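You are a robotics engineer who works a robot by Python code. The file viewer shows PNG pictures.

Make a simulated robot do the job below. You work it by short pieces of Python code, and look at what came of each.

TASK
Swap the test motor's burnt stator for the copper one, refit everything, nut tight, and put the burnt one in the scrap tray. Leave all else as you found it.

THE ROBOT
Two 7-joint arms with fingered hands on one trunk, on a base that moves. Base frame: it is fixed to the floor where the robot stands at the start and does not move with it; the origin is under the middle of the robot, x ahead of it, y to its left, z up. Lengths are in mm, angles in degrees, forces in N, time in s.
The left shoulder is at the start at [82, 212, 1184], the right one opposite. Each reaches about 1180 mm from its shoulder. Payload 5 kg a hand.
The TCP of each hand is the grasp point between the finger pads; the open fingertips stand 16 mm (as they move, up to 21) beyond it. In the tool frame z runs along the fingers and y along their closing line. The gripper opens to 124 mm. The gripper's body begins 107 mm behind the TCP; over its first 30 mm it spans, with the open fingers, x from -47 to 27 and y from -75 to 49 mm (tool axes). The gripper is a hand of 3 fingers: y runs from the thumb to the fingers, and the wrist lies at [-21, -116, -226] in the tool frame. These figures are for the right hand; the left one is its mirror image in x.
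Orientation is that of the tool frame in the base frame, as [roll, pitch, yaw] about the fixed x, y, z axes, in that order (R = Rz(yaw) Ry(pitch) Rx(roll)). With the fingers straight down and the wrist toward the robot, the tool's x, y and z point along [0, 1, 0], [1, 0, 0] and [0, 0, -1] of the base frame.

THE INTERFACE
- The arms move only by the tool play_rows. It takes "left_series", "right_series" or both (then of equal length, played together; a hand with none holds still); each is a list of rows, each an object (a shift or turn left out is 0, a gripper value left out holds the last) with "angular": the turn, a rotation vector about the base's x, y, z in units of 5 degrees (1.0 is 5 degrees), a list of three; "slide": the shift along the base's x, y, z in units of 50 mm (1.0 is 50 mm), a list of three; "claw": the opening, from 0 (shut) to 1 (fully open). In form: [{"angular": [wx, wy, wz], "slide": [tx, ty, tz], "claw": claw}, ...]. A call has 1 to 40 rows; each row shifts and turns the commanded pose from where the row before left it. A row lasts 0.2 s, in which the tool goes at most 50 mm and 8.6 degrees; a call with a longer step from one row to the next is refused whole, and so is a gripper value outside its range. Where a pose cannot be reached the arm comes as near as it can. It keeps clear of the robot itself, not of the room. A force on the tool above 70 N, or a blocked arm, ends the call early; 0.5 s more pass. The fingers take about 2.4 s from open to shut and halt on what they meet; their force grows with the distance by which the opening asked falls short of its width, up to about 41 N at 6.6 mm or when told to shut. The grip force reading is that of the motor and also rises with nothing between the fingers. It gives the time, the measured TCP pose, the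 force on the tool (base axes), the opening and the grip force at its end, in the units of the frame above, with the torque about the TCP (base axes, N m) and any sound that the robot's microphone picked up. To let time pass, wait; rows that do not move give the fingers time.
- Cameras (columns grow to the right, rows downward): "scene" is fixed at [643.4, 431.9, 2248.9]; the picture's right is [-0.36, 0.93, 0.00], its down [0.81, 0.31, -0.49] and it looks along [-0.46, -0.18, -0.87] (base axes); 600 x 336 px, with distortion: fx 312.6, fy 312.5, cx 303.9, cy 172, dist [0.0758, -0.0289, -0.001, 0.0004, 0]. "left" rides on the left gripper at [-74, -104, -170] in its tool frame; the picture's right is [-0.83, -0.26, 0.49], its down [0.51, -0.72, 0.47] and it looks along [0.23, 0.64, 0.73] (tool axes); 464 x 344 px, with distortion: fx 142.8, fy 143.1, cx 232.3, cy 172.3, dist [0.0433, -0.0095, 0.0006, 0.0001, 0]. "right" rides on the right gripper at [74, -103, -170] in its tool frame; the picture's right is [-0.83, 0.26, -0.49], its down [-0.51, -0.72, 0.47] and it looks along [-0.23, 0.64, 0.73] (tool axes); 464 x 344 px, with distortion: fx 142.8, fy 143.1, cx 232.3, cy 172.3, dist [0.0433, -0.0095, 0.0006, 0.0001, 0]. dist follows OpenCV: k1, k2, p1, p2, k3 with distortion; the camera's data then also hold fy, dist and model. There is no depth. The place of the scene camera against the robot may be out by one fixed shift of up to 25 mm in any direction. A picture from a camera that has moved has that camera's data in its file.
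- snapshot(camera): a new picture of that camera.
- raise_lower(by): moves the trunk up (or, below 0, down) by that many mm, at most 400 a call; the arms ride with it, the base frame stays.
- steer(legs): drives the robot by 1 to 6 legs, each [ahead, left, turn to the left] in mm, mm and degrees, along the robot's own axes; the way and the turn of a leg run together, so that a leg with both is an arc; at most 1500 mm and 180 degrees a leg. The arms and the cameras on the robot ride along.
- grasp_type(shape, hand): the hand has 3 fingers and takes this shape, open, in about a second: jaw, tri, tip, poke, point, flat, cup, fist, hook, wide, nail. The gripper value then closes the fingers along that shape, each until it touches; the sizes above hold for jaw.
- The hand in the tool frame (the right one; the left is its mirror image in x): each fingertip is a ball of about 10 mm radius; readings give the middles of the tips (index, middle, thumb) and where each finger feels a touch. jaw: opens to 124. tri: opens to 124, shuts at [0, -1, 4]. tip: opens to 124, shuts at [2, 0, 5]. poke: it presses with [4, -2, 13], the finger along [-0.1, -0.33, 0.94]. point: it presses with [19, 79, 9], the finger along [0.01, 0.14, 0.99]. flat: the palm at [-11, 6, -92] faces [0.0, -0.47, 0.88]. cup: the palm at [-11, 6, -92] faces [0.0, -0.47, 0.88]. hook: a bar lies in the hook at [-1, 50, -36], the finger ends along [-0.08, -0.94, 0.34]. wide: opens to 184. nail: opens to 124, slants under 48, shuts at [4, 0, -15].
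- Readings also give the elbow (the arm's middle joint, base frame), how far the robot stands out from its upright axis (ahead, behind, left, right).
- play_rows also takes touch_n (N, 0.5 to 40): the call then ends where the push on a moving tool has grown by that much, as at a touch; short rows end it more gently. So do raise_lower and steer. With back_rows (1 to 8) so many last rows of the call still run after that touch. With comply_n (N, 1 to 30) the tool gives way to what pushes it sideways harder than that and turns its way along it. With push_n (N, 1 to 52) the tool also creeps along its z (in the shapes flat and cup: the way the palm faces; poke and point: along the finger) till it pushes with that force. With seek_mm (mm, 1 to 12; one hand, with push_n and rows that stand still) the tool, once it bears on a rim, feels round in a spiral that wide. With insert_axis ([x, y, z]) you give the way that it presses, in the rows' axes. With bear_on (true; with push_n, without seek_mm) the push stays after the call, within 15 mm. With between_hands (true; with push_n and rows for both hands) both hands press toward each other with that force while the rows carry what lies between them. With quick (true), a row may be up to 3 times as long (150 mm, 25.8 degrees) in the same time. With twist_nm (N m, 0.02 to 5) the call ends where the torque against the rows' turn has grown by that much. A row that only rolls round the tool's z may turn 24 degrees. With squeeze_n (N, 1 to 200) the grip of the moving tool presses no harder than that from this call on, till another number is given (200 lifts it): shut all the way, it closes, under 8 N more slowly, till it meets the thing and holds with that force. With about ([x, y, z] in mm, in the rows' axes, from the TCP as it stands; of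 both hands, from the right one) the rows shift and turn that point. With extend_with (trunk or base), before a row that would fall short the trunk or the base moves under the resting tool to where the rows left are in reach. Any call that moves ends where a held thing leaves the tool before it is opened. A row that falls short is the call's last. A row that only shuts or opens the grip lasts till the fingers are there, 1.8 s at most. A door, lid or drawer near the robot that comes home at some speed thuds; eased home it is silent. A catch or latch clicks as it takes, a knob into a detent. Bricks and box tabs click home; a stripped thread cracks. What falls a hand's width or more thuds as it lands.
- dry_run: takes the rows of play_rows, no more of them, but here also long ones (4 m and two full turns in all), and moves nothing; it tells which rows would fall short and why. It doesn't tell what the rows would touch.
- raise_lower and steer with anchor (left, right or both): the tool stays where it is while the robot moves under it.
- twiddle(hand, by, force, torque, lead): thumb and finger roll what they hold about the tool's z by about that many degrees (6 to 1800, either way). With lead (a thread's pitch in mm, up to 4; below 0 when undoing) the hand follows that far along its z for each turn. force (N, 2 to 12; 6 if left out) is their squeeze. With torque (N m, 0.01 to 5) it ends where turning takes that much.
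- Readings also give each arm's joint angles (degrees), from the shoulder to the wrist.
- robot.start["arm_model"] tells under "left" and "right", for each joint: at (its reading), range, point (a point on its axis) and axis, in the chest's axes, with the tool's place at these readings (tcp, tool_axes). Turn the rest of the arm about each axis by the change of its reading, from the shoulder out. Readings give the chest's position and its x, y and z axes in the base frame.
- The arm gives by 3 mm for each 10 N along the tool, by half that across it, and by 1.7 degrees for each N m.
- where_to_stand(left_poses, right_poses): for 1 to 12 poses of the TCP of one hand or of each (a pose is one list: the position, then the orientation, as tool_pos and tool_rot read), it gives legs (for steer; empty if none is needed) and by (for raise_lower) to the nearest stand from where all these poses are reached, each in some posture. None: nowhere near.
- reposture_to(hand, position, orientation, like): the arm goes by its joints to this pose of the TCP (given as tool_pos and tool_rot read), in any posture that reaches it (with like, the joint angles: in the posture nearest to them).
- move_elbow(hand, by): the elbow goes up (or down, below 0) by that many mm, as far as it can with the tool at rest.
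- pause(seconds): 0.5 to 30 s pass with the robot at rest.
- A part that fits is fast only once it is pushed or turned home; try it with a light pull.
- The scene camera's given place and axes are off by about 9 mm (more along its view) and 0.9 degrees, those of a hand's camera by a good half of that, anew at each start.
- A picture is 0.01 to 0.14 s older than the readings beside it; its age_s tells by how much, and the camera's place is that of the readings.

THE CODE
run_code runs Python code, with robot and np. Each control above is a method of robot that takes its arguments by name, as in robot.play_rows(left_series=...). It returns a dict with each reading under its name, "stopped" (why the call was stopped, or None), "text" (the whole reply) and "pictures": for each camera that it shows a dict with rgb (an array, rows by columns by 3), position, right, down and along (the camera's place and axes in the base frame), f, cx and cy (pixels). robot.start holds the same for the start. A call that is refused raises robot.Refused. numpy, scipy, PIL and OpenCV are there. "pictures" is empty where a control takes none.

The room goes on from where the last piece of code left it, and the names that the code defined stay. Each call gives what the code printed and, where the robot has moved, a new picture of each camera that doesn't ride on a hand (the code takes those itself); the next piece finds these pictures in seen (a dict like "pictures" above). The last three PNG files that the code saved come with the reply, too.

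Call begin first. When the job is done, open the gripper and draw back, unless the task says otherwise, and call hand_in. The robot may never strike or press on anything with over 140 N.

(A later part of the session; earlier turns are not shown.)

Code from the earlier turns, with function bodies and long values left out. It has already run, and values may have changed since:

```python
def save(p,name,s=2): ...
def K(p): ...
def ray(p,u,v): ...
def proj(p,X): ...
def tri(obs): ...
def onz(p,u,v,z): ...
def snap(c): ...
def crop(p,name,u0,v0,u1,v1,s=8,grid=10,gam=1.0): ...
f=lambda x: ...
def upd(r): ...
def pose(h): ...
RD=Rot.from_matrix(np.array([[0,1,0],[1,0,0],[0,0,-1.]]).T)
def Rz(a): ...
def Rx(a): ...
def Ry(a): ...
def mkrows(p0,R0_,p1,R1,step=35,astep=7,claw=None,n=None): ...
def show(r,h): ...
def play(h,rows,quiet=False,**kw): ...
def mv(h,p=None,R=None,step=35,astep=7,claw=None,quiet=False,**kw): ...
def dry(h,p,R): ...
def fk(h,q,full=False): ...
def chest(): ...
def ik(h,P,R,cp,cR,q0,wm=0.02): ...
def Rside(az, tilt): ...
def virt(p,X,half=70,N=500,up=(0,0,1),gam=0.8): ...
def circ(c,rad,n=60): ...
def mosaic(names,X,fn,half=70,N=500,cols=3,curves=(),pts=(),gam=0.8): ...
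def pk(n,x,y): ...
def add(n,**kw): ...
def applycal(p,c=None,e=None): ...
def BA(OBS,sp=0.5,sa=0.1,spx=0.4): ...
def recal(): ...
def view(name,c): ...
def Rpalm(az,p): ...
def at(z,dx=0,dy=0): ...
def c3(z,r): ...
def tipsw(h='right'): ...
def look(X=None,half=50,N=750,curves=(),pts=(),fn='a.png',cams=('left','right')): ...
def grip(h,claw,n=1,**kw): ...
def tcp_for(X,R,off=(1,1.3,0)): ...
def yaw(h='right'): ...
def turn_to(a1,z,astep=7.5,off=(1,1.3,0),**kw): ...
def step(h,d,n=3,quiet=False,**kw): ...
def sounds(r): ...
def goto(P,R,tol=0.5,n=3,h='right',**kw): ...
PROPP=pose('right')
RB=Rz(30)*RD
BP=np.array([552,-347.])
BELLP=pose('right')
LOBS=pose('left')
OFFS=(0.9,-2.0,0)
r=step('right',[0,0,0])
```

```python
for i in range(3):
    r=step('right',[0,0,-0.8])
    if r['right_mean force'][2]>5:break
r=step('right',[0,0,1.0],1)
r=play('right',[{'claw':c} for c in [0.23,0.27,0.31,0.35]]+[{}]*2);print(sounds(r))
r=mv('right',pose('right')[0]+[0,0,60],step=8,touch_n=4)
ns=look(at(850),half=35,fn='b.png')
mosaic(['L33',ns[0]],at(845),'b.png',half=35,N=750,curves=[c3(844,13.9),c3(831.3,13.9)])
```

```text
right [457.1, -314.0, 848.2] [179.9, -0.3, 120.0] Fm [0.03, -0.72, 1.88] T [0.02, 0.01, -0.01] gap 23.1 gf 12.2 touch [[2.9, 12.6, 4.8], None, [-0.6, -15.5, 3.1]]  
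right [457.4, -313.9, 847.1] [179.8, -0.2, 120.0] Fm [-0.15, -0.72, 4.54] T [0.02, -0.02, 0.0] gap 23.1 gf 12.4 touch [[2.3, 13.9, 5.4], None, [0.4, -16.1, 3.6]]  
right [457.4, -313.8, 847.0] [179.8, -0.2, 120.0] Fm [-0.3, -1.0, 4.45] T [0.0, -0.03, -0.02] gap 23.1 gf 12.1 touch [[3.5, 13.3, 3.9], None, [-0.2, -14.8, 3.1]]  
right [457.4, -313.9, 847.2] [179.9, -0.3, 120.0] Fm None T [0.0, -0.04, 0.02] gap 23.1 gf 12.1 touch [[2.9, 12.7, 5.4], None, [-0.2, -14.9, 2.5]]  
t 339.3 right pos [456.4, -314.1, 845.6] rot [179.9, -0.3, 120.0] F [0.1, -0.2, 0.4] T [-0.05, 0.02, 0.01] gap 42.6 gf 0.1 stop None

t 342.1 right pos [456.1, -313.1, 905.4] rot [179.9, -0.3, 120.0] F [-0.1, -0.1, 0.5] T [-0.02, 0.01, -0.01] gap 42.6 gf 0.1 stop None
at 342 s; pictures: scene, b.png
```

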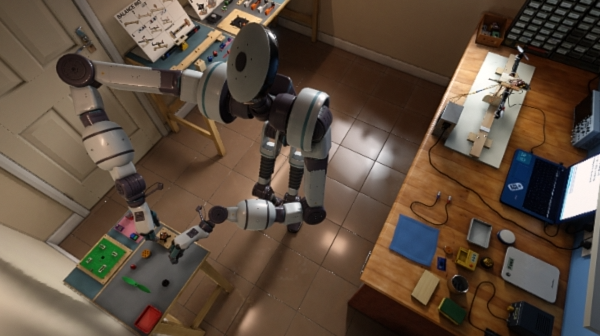

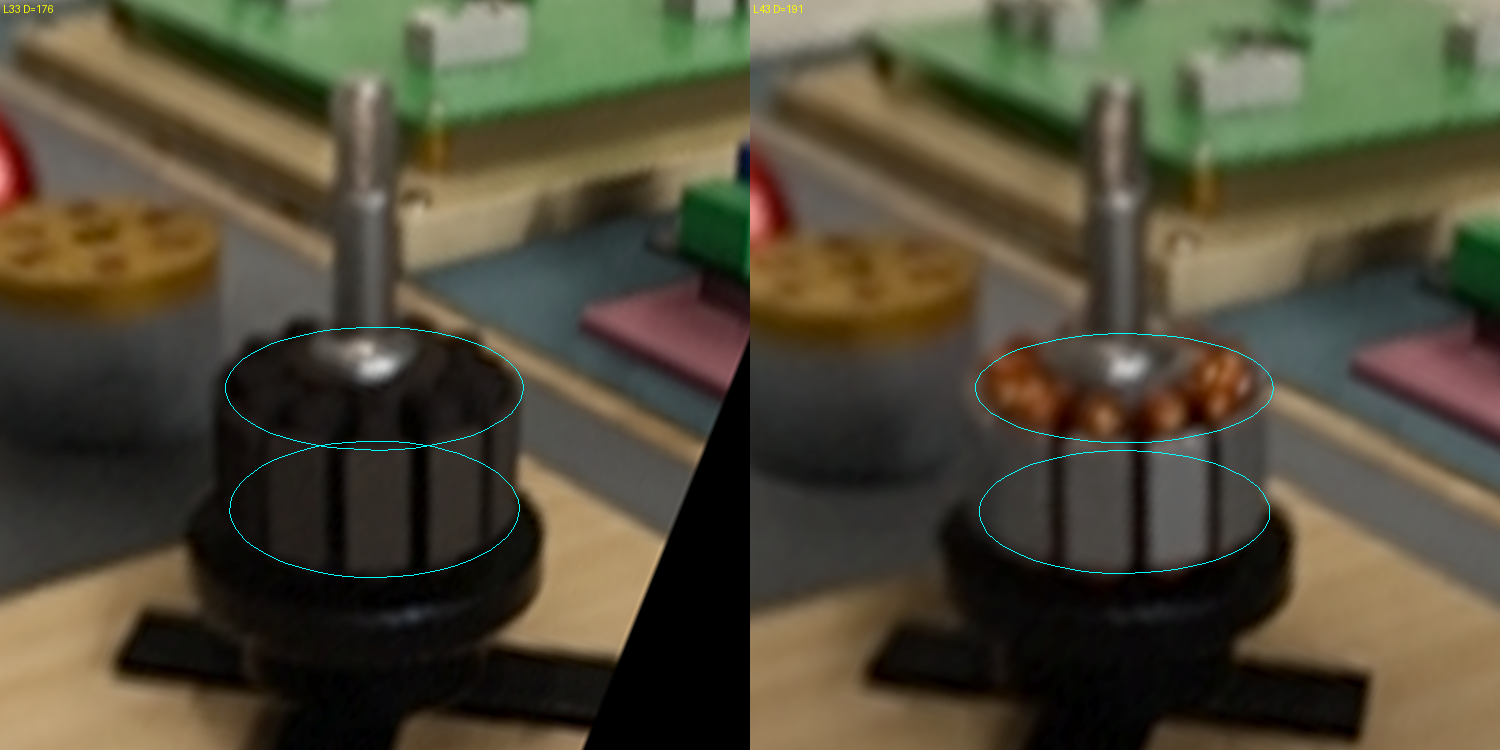

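```python
r=mv('right',BELLP[0]*[1,1,0]+[0,0,900],RB,step=20,claw=0.41)
goto(BELLP[0]+[0,0,35],RB,n=2)
r=mv('right',BELLP[0]+[0,0,0.3],RB,step=4,touch_n=2.5)
P,R=pose('right')
ns=look([*BP,820],half=40,pts=[P+R.apply([1.5,-0.6,-7])],fn='b.png')
```

```text
t 343.9 right pos [552.4, -350.2, 900.3] rot [-180.0, 0.0, 120.0] F [-0.8, -0.5, 0.0] T [0.0, 0.0, 0.03] gap 51.3 gf 0.1 stop None
t 345.8 right pos [551.7, -347.7, 855.8] rot [179.9, 0.1, 120.0] F [0.1, -0.1, 0.0] T [0.03, -0.03, 0.01] gap 51.3 gf 0.0 stop None
t 348.3 right pos [553.3, -346.6, 820.3] rot [-180.0, 0.1, 120.0] F [0.5, 0.1, -0.3] T [-0.03, 0.02, 0.0] gap 51.3 gf 0.1 stop None
at 348 s; pictures: scene, b.png
```

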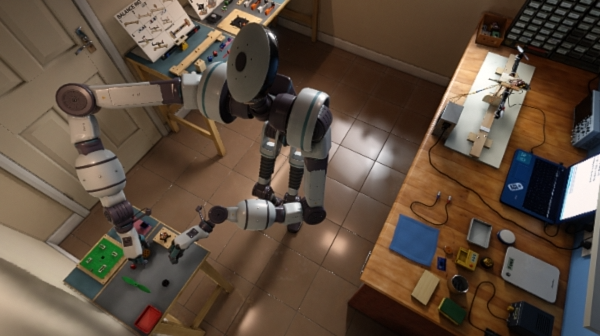

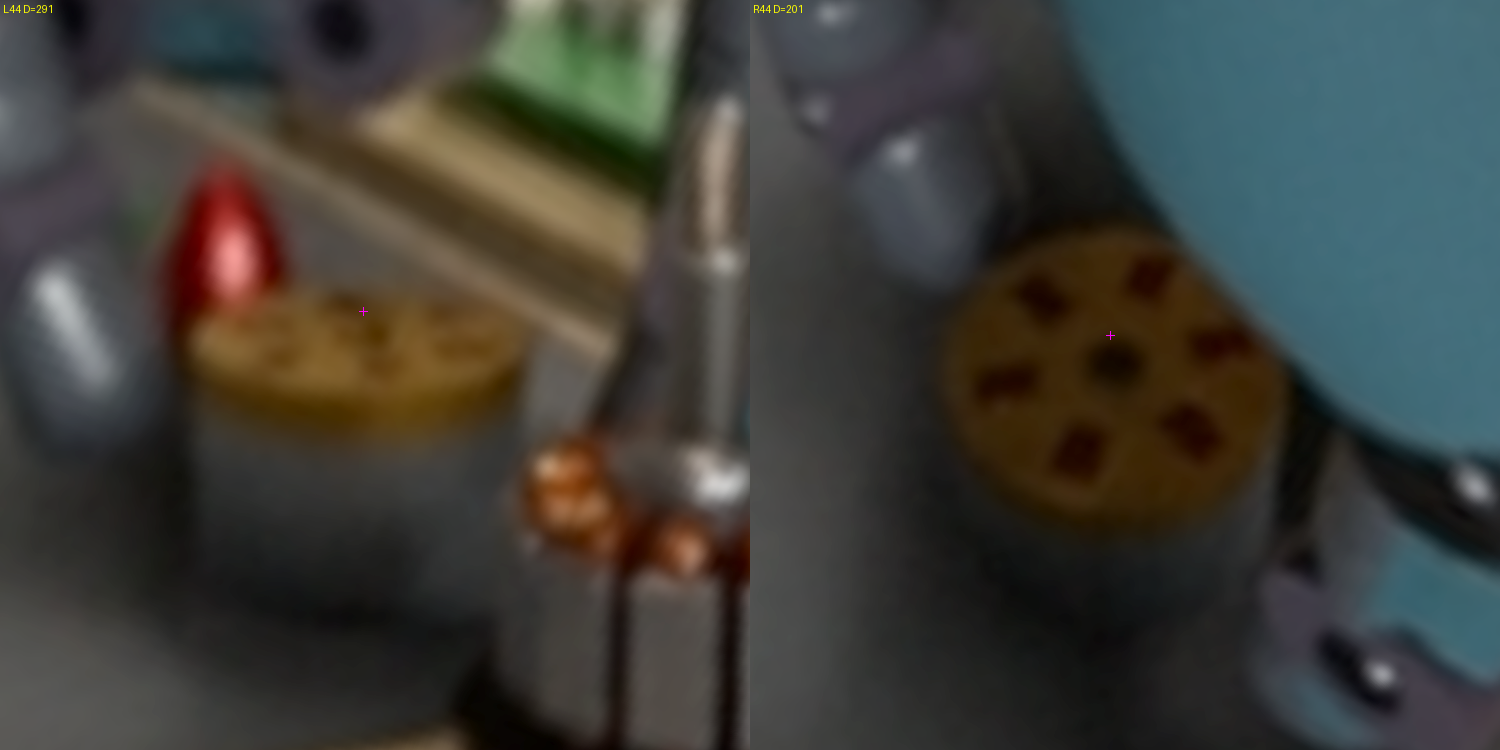

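```python
r=step('right',[-0.8,-0.6,-0.8],1)
r=grip('right',0,3,squeeze_n=18)
t=r['right_touch'];print(t,r['right_mean force']);OFFB=(np.array(t[0])+t[2])/2*[1,1,0];print(OFFB)
r=mv('right',pose('right')[0]+[0,0,15],step=4)
r=mv('right',pose('right')[0]*[1,1,0]+[0,0,908],step=20)
r=mv('right',tcp_for(at(908),RB,OFFB),RB,step=20)
r=goto(tcp_for(at(900),RB,OFFB),RB,n=2);print(r['right_touch'])
look(at(878),half=40,curves=[c3(879,17.5),c3(906,17.5)],pts=[at(873.5),at(906)])
```

```text
right [551.4, -347.7, 817.6] [-180.0, 0.1, 120.0] Fm None T [-0.03, 0.02, 0.01] gap 51.3 gf 0.0 touch None  
t 351.3 right pos [551.5, -347.7, 817.7] rot [-180.0, 0.1, 120.0] F [-0.5, -0.2, 0.5] T [-0.01, -0.01, 0.02] gap 31.8 gf 18.2 stop None
[[1.8, 19.4, 4.9], None, [0.0, -15.5, 3.2]] [-0.11, -0.06, 0.04]
[0.9  1.95 0.  ]
t 352.7 right pos [551.8, -346.4, 834.1] rot [-180.0, 0.1, 120.0] F [0.8, 0.4, 0.0] T [0.02, -0.02, -0.02] gap 31.8 gf 18.2 stop None
t 354.0 right pos [550.3, -348.6, 907.5] rot [-180.0, 0.2, 119.9] F [0.3, -0.7, 0.1] T [-0.01, -0.05, 0.01] gap 31.8 gf 17.5 stop None
t 355.7 right pos [456.3, -314.9, 908.3] rot [179.8, 0.0, 119.9] F [-0.2, 0.0, -0.2] T [-0.03, -0.02, -0.02] gap 31.4 gf 17.8 stop None
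t 357.0 right pos [454.4, -314.4, 900.2] rot [179.9, -0.1, 119.9] F [0.1, -1.2, -1.0] T [0.03, -0.03, 0.03] gap 31.4 gf 18.3 stop None
[[1.6, 18.3, 4.8], None, [0.3, -16.0, 3.4]]
at 357 s; pictures: scene, a.png
```

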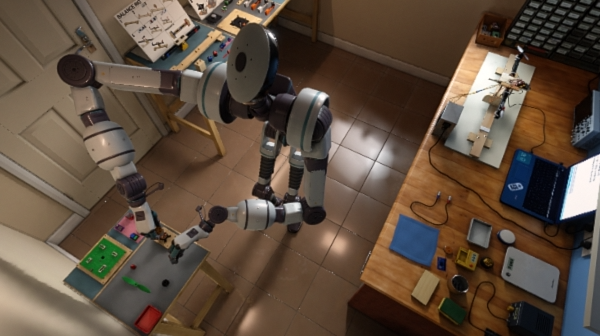

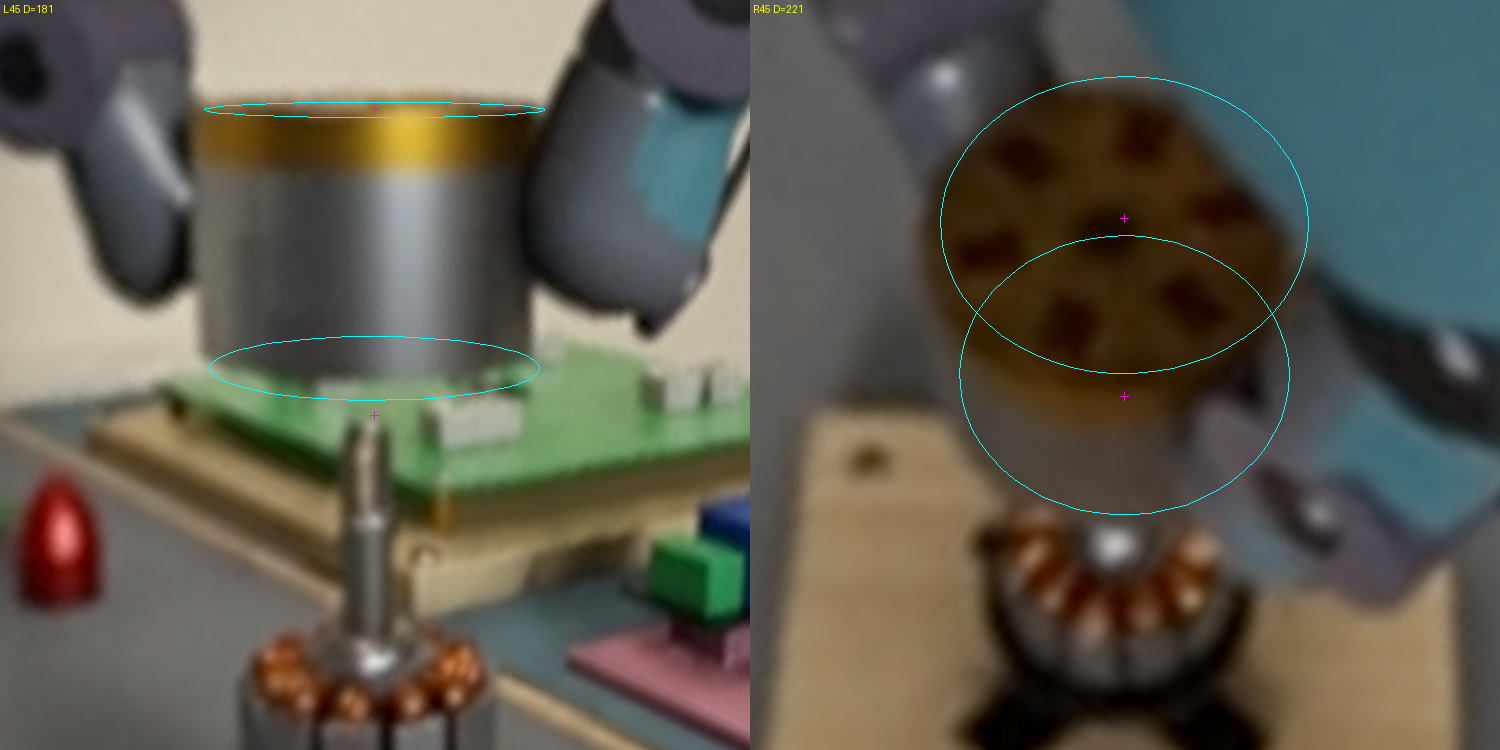

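```python
r=mv('right',pose('right')[0]+[0.6,-0.6,-23],step=3,touch_n=2.5)
look(at(865),half=35)
```

```text
t 359.1 right pos [455.1, -315.0, 877.9] rot [179.9, -0.1, 119.9] F [0.5, 0.2, 0.1] T [0.01, 0.0, 0.02] gap 31.4 gf 18.0 stop None
at 359 s; pictures: scene, a.png
```

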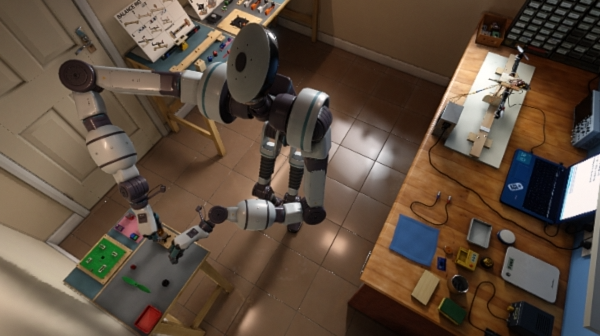

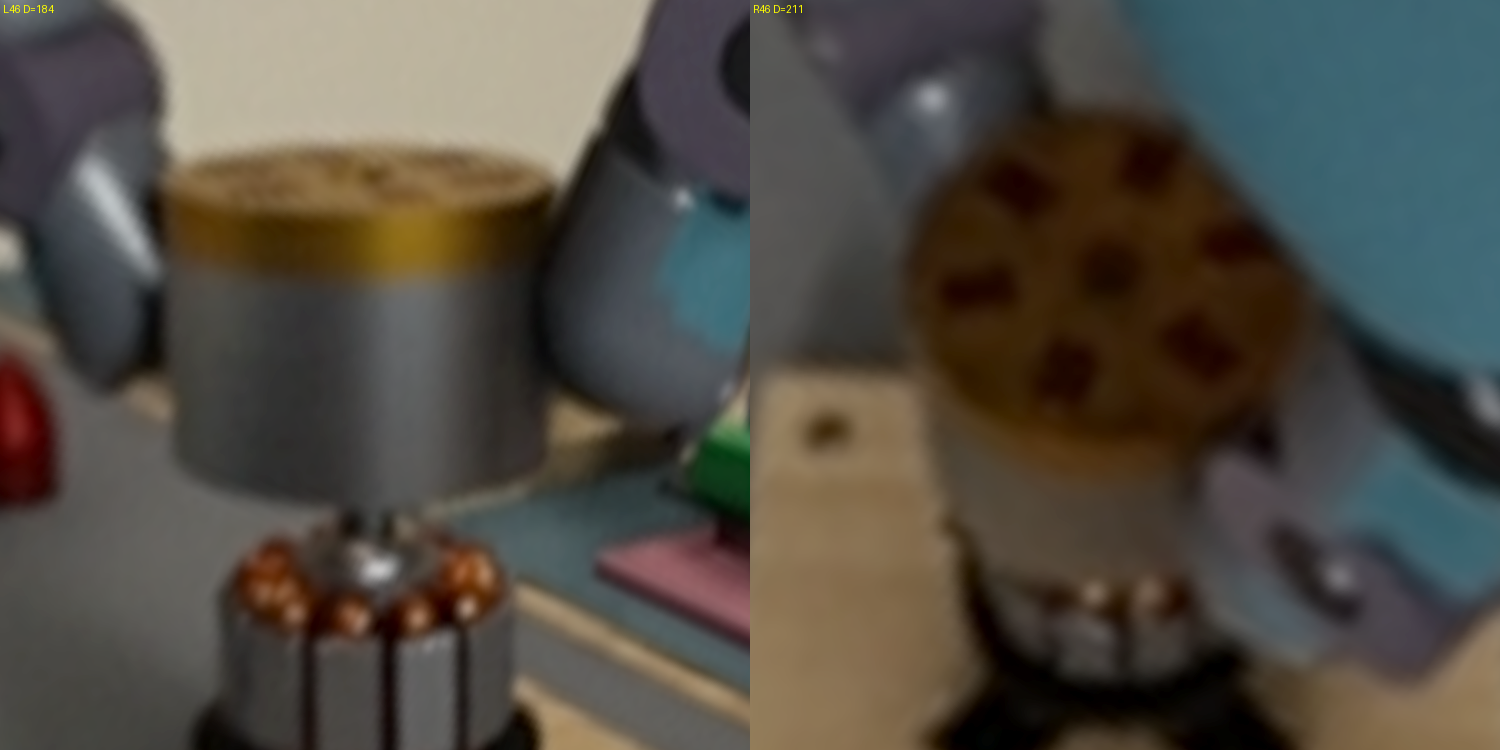

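```python
r=step('right',[-0.4,-0.3,-1],1)
r=mv('right',pose('right')[0]+[0,0,-32],step=2,touch_n=2.5);print(sounds(r))
r=step('right',[0,0,0])
look(at(855),half=35)
```

```text
right [454.5, -315.6, 876.6] [179.9, -0.1, 119.9] Fm None T [0.04, 0.0, 0.0] gap 31.4 gf 18.1 touch [[1.5, 19.2, 5.0], None, [1.1, -16.3, 2.6]]  
t 360.9 right pos [453.7, -315.3, 872.2] rot [179.9, -0.1, 119.9] F [0.2, -0.2, 0.5] T [-0.01, 0.03, 0.0] gap 31.4 gf 18.4 stop stopped in row 4 (right hand): the force on the tool changed by as much as was asked; the commanded pose now lies on the row's line, as far along as the tool got

right [453.8, -315.4, 872.2] [179.9, -0.1, 119.9] Fm [-0.33, -0.19, 0.74] T [-0.01, -0.02, -0.01] gap 31.4 gf 17.8 touch [[1.9, 18.4, 5.0], None, [1.7, -16.4, 2.5]]
at 362 s; pictures: scene, a.png
```

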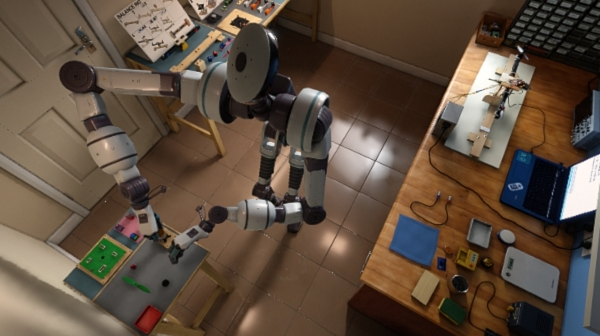

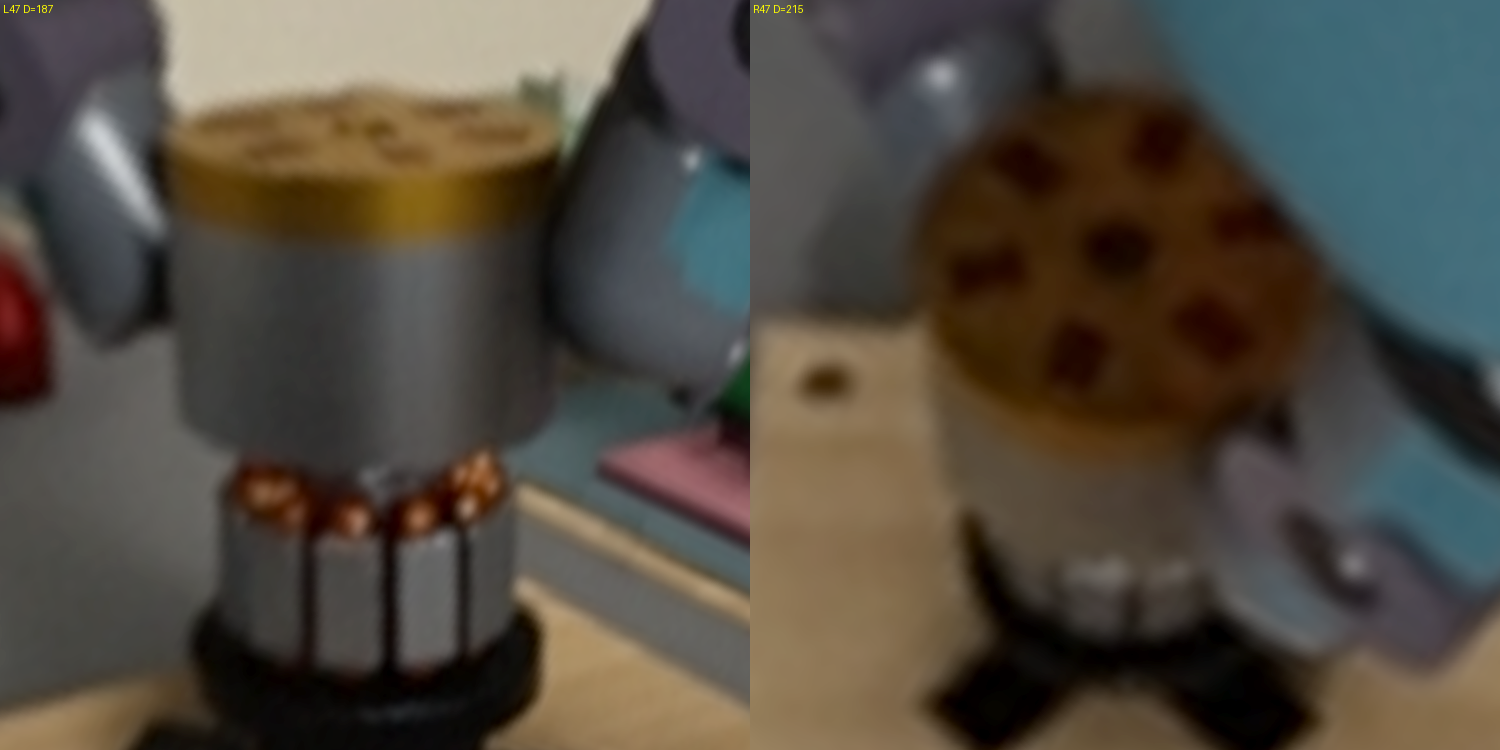

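```python
r=step('right',[0,0,1.0],1)
r=step('right',[0.8,-0.6,0],1)
r=mv('right',pose('right')[0]+[0,0,-28],step=2,touch_n=3);print(sounds(r))
r=step('right',[0,0,0])
look(at(855),half=35)
```

```text
right [455.4, -314.7, 873.6] [179.9, -0.1, 119.9] Fm None T [-0.01, 0.0, 0.0] gap 31.4 gf 18.1 touch [[2.0, 19.1, 5.7], None, [0.6, -15.6, 3.2]]  
right [456.5, -315.2, 872.7] [179.9, -0.1, 119.9] Fm None T [0.01, -0.04, -0.05] gap 31.4 gf 18.3 touch [[2.0, 19.3, 4.6], None, [1.0, -15.7, 3.4]]  
t 364.8 right pos [456.5, -316.1, 861.9] rot [179.9, -0.1, 119.9] F [0.9, -0.1, 0.8] T [0.01, -0.03, -0.01] gap 31.4 gf 18.1 stop stopped in row 8 (right hand): the force on the tool changed by as much as was asked; the commanded pose now lies on the row's line, as far along as the tool got

right [456.5, -316.1, 861.9] [179.9, -0.1, 119.9] Fm [-0.04, -0.39, 0.42] T [0.0, -0.03, -0.02] gap 31.4 gf 18.0 touch [[2.0, 19.5, 5.0], None, [1.0, -16.6, 2.6]]
at 366 s; pictures: scene, a.png
```

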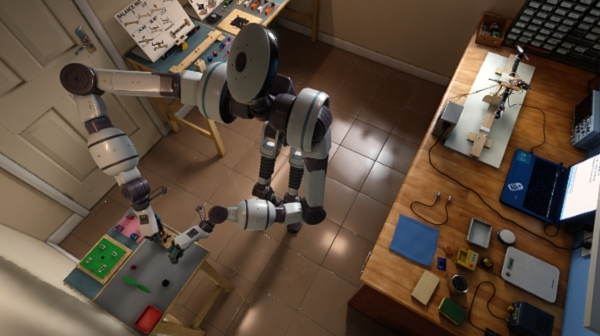

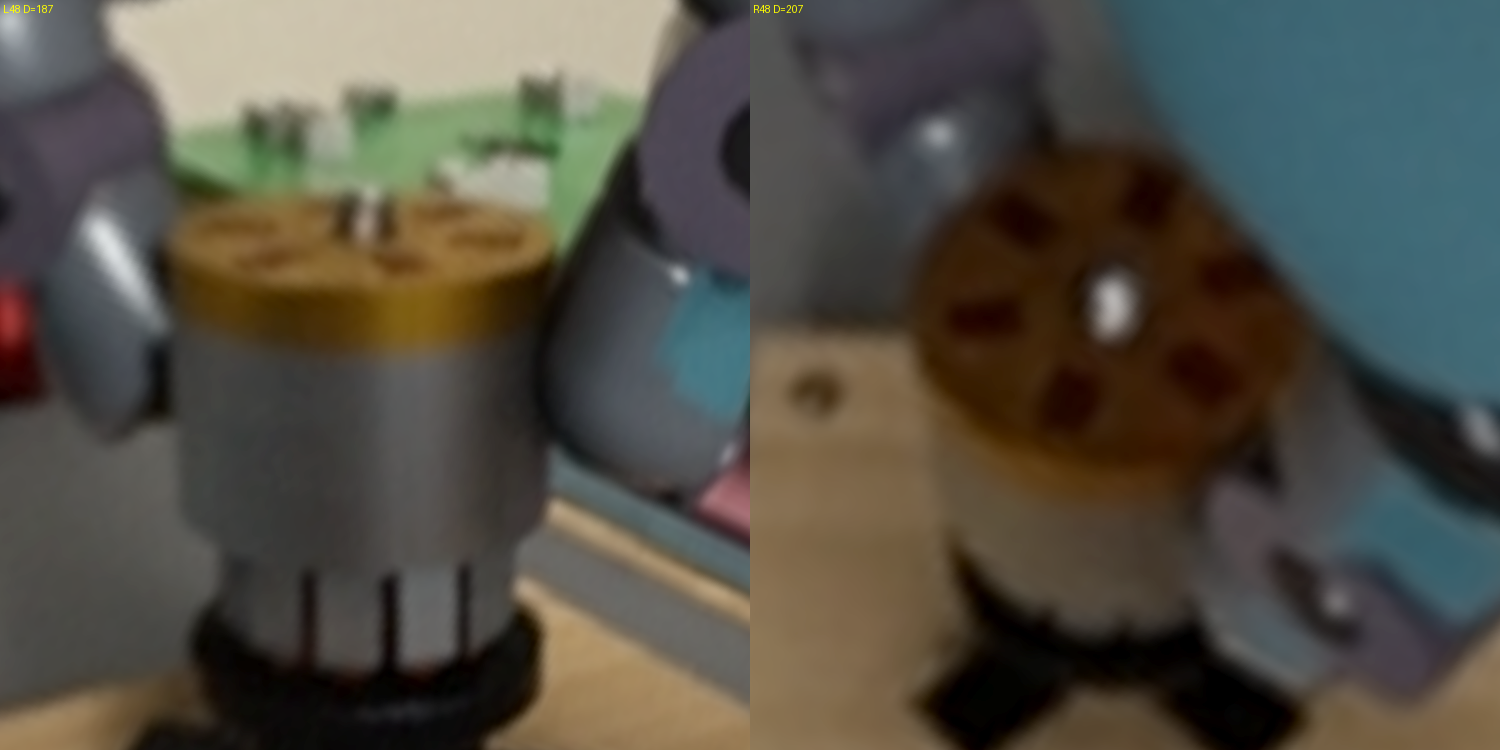

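```python
r=step('right',[-0.6,0.4,0.3],2)
r=mv('right',pose('right')[0]+[0,0,-17],step=1.5,touch_n=3);print(sounds(r))
r=step('right',[0,0,0])
look(at(850),half=35)
```

```text
right [456.5, -316.1, 861.9] [179.9, -0.1, 119.9] Fm [0.12, -0.03, 0.22] T [0.02, 0.0, -0.01] gap 31.4 gf 18.3 touch [[2.3, 19.2, 5.6], None, [1.1, -16.6, 3.3]]  
t 367.4 right pos [456.3, -315.9, 861.9] rot [179.9, -0.1, 119.9] F [0.3, -0.7, 1.2] T [0.0, -0.02, 0.02] gap 31.7 gf 18.2 stop stopped in row 3 (right hand): the force on the tool changed by as much as was asked; the commanded pose now lies on the row's line, as far along as the tool got

right [456.4, -315.8, 861.9] [179.9, -0.1, 119.9] Fm [0.3, -1.18, 0.67] T [0.01, -0.01, 0.0] gap 31.7 gf 17.7 touch [[1.8, 18.7, 4.8], None, [0.5, -16.5, 2.7]]
at 368 s; pictures: scene, a.png
```

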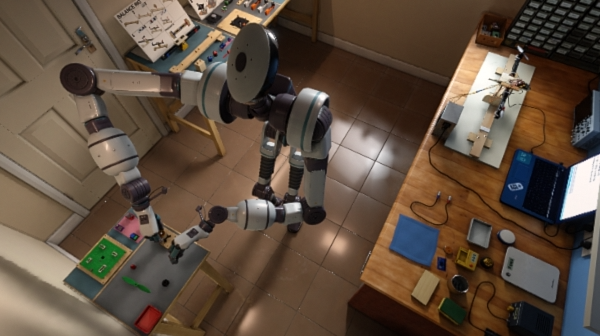

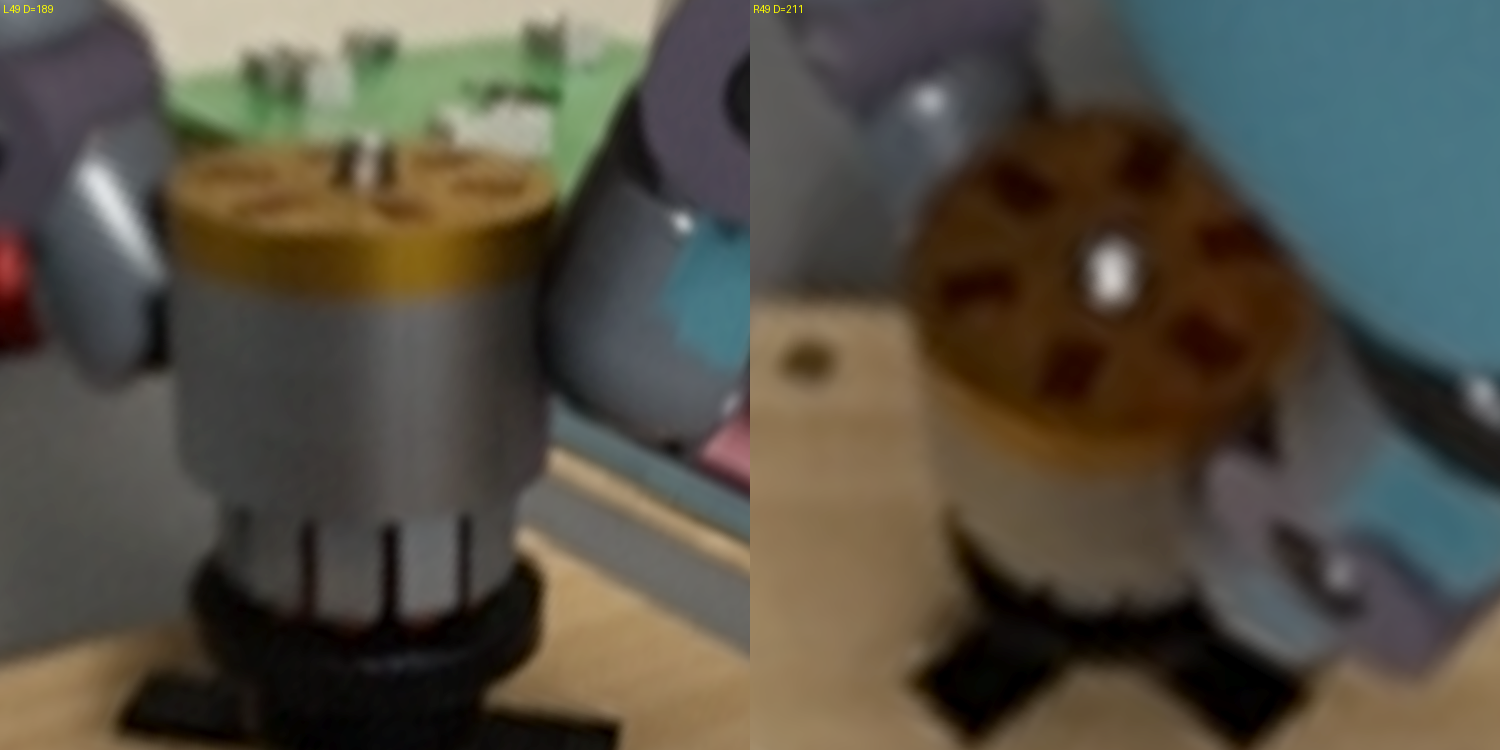

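```python
r=step('right',[0,0,1.5],1)
r=step('right',[-0.6,-0.6,0],3)
r=play('right',[{}]*20,push_n=4,seek_mm=1.5);print(r['text'].split('chest axes')[1])
r=step('right',[0,0,0])
look(at(850),half=35)
```

```text
right [456.0, -315.8, 862.4] [179.9, -0.1, 119.9] Fm None T [-0.03, -0.04, -0.01] gap 31.7 gf 17.9 touch [[1.4, 18.7, 4.8], None, [1.2, -15.3, 2.8]]  
right [454.0, -315.1, 863.0] [179.9, -0.1, 119.9] Fm [1.09, -0.29, -0.31] T [0.01, -0.03, 0.03] gap 31.5 gf 18.1 touch [[1.7, 19.3, 5.1], None, [2.2, -15.8, 3.0]]  
t 376.4 right pos [456.7, -316.1, 848.4] rot [179.9, -0.1, 119.9] F [0.1, -0.4, -0.1] T [0.02, 0.01, 0.01] gap 31.2 gf 18.0 stop stopped in row 20 (right hand): it sank and bears again, or is held from two sides; the commanded pose is now the measured one
: [[0.9223, -0.0001, -0.3864], [0.0002, 1.0, 0.0], [0.3864, 0.0, 0.9223]]
stopped in row 20 (right hand): it sank and bears again, or is held from two sides; the commanded pose is now the measured one
right [456.7, -316.1, 848.4] [179.9, -0.1, 119.9] Fm [-0.43, -0.46, 0.83] T [-0.01, -0.01, -0.02] gap 31.2 gf 17.9 touch [[2.2, 18.2, 4.7], None, [1.4, -16.3, 2.7]]
at 377 s; pictures: scene, a.png
```

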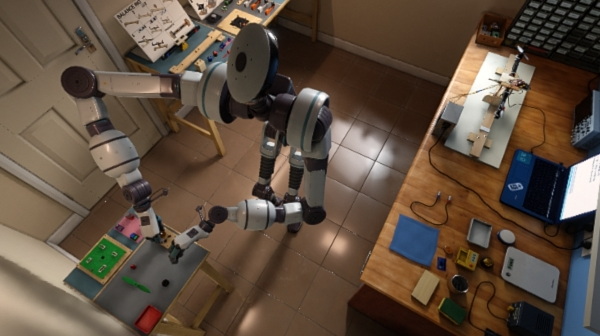

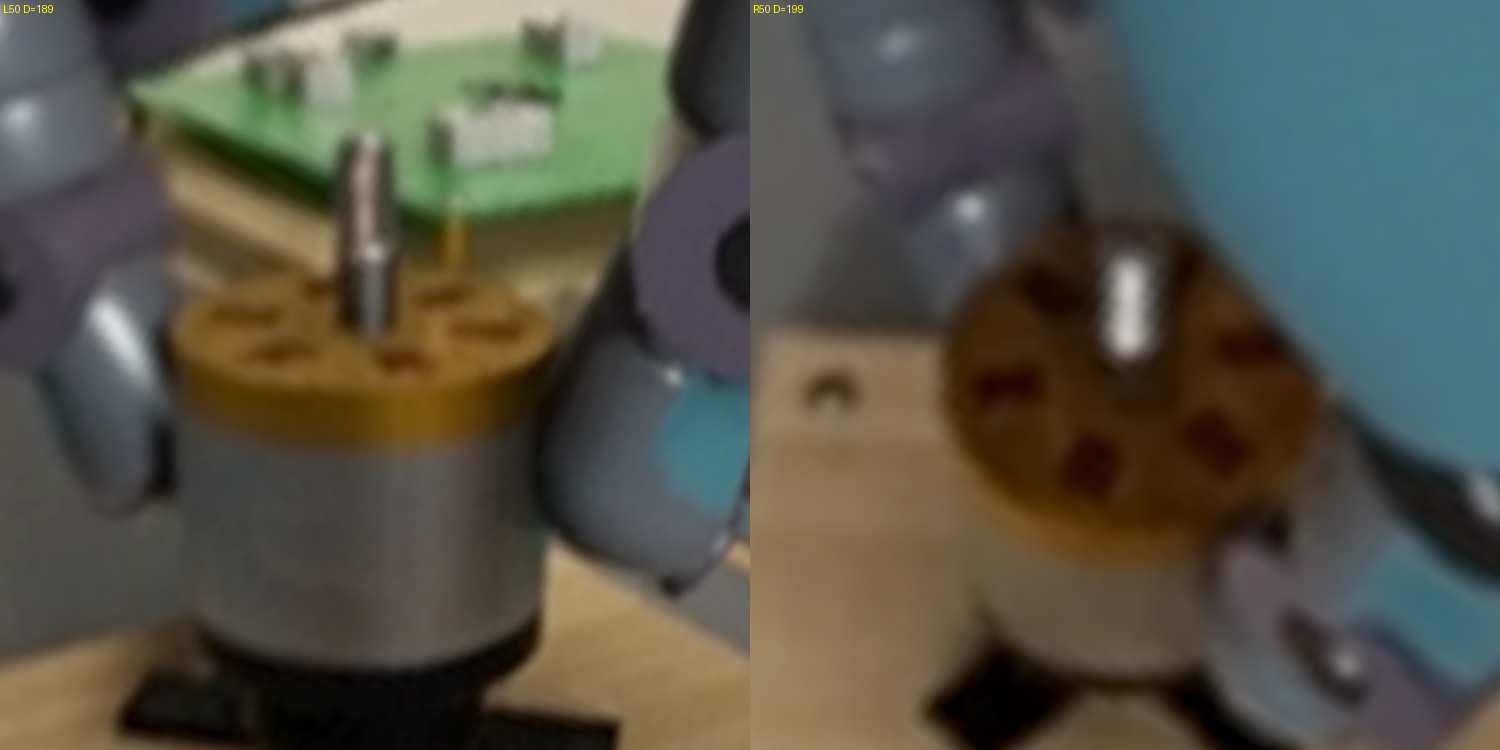

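```python
for i in range(3):
    r=step('right',[0,0,-0.8])
    if r['right_mean force'][2]>4:break
r=step('right',[0,0,1.0],1)
r=play('right',[{'claw':c} for c in [0.29,0.33,0.37,0.40]]+[{}]*2,squeeze_n=12);print(sounds(r))
r=mv('right',pose('right')[0]+[0,0,60],step=8,touch_n=4)
ns=look(at(850),half=35,fn='b.png')
mosaic(['L28',ns[0]],at(848),'b.png',half=35,N=750,curves=[c3(855.5,17.5),c3(829,17.5)],pts=[at(873.5)])
```

```text
right [456.7, -316.0, 848.2] [179.9, -0.1, 119.9] Fm [-0.2, -0.28, 1.9] T [0.0, 0.02, 0.01] gap 31.2 gf 17.9 touch [[1.7, 19.0, 4.9], None, [2.1, -14.7, 3.2]]  
right [456.7, -316.2, 848.0] [179.8, -0.1, 119.9] Fm [-0.73, 1.02, 4.15] T [0.02, -0.01, -0.02] gap 31.2 gf 18.1 touch [[2.5, 18.7, 4.6], None, [0.8, -16.0, 2.8]]  
right [456.6, -316.0, 848.1] [179.9, -0.1, 119.9] Fm None T [0.04, 0.02, 0.0] gap 31.1 gf 18.0 touch [[1.9, 18.4, 5.1], None, [0.5, -16.0, 3.2]]  
t 381.9 right pos [456.0, -316.8, 846.8] rot [179.9, -0.1, 119.9] F [0.4, -0.2, -0.4] T [0.03, 0.07, 0.02] gap 49.4 gf 0.0 stop None

t 384.8 right pos [456.8, -317.8, 907.0] rot [179.9, -0.1, 119.9] F [-0.5, 0.3, -0.1] T [0.02, -0.02, 0.01] gap 49.4 gf 0.0 stop None
at 385 s; pictures: scene, b.png
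```

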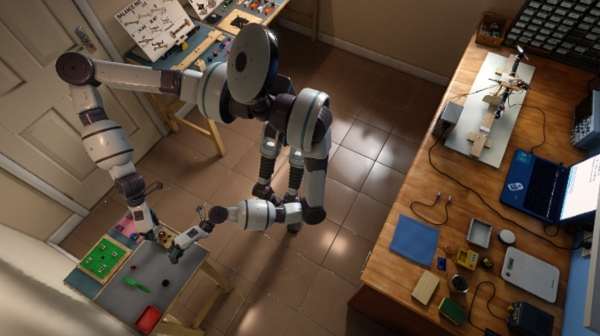

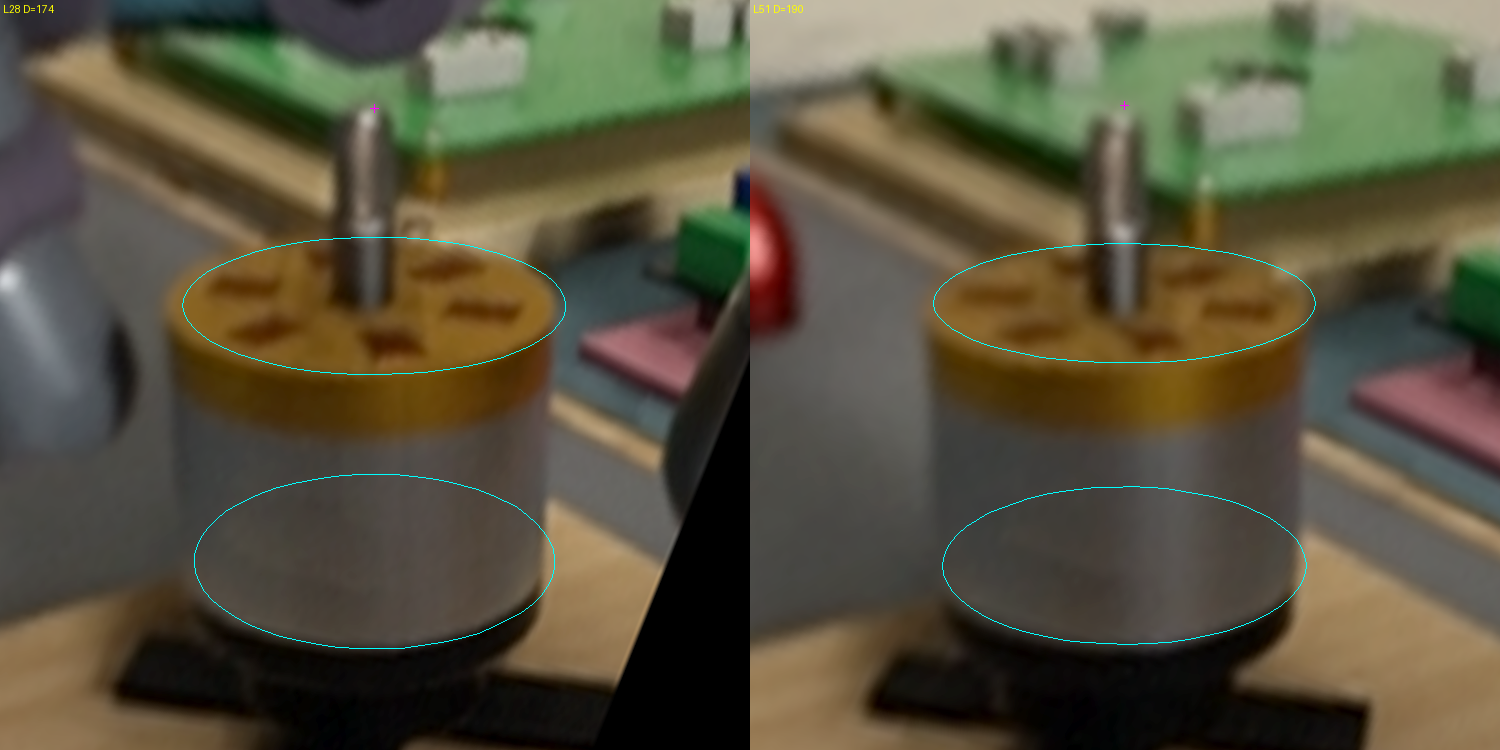

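```python
r=mv('right',[660,-318,900],PROPP[1],step=25)
r=upd(robot.grasp_type(shape='nail',hand='right'))
r=grip('right',0.2,1)
r=mv('right',PROPP[0]+[0,0,35],PROPP[1],step=20)
r=goto(PROPP[0]+[0,0,12],PROPP[1],n=2)
P,R=pose('right');C=P+R.apply([4.6,-0.8,0]);print(C,r['right_fingertips'])
ns=look([C[0],C[1],808],half=35,curves=[circ([C[0],C[1],809],7.5),circ([C[0],C[1],809],2.8),circ([C[0],C[1],799],7.5)])
mosaic([ns[1]],[C[0],C[1],808],'b.png',half=90,N=750,curves=[[C*[1,1,0]+[0,0,804]+R.apply([s,0,0]) for s in (-75,75)]])
```

```text
t 387.2 right pos [658.8, -318.0, 898.6] rot [-179.6, 0.1, 101.6] F [0.4, -0.1, -0.3] T [0.0, -0.03, 0.01] gap 49.4 gf 0.1 stop None
t 391.1 right pos [659.2, -317.8, 898.4] rot [-179.7, 0.1, 101.6] F [0.0, -0.1, 0.0] T [0.0, 0.01, 0.0] gap 25.7 gf 0.1 stop None
t 392.5 right pos [678.6, -317.4, 838.7] rot [179.9, 0.0, 101.4] F [-0.3, -0.5, 0.8] T [0.01, 0.0, 0.01] gap 25.2 gf 0.1 stop None
t 394.3 right pos [678.4, -318.2, 814.2] rot [-179.8, 0.1, 101.3] F [0.3, 0.1, 0.4] T [0.02, 0.04, 0.02] gap 25.2 gf 0.1 stop None
[ 676.71416121 -313.84593062  814.19476401] [[5.7, 22.6, -15.2], [-12.5, -4.0, -56.7], [3.3, -23.0, -16.2]]
at 394 s; pictures: scene, a.png, b.png
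```

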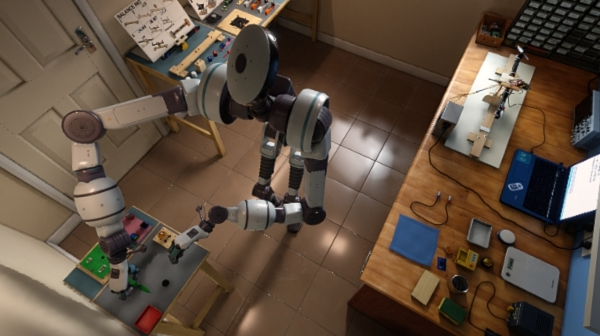

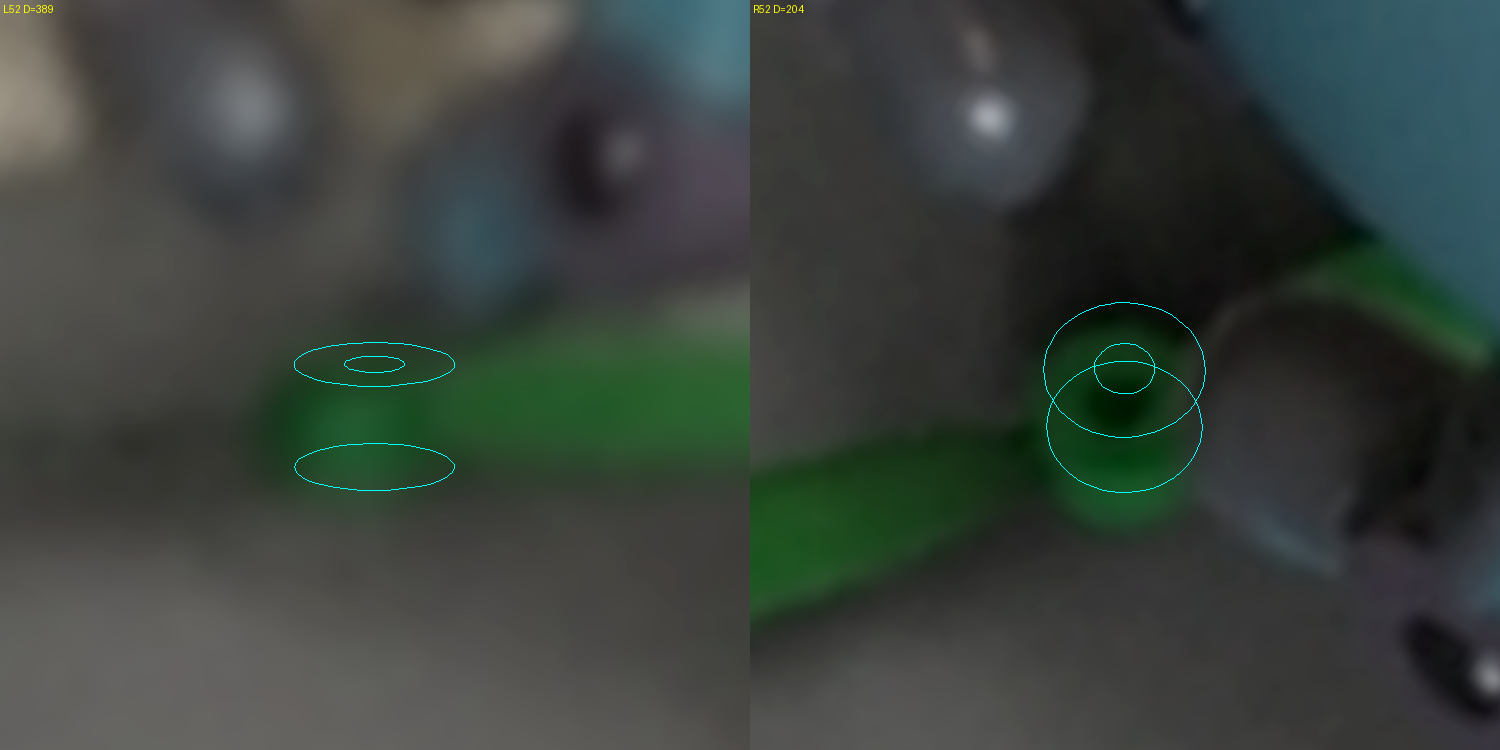

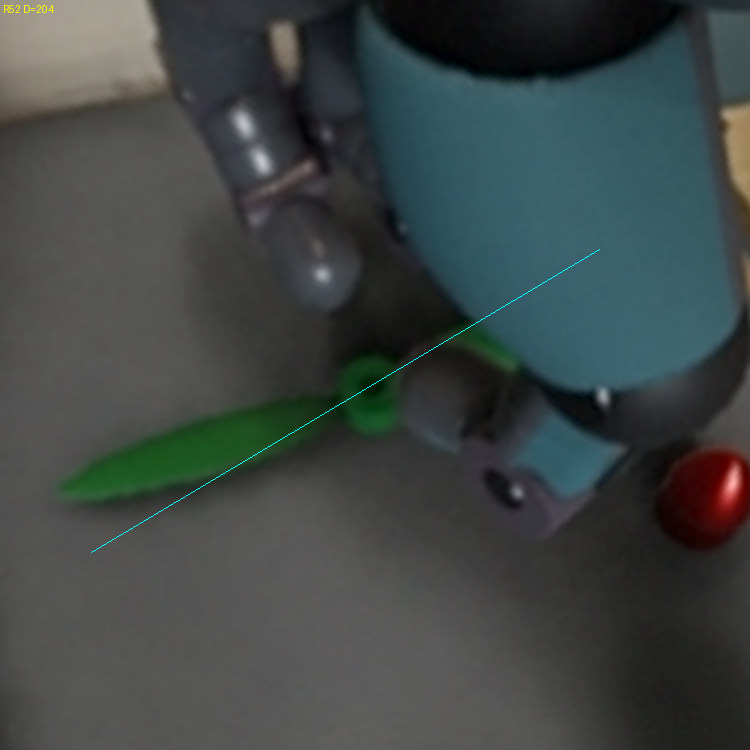

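```python
HUB=C[:2]+[0.4,1.1];RH2=Rz(3)*RD;OFFN=(4.6,-0.8,0)
r=goto(tcp_for([*HUB,812],RH2,OFFN),RH2,n=2)
r=mv('right',tcp_for([*HUB,790],RH2,OFFN),RH2,step=2,touch_n=2)
ns=look([*HUB,806],half=35,fn='b.png')
print(pose('right')[0]+pose('right')[1].apply(OFFN),HUB)
```

```text
t 395.5 right pos [677.6, -317.4, 813.4] rot [-179.8, -0.1, 93.3] F [-0.1, -0.5, 0.1] T [0.01, 0.02, -0.02] gap 25.2 gf 0.1 stop None
t 398.2 right pos [675.8, -316.5, 796.0] rot [179.9, 0.0, 93.4] F [0.1, -0.7, 0.8] T [0.01, -0.05, 0.01] gap 25.2 gf 0.0 stop stopped in row 11 (right hand): the force on the tool changed by as much as was asked; the commanded pose now lies on the row's line, as far along as the tool got
[ 674.72860004 -311.95554182  795.99860374] [ 677.11416121 -312.74593062]
at 398 s; pictures: scene, b.png
```

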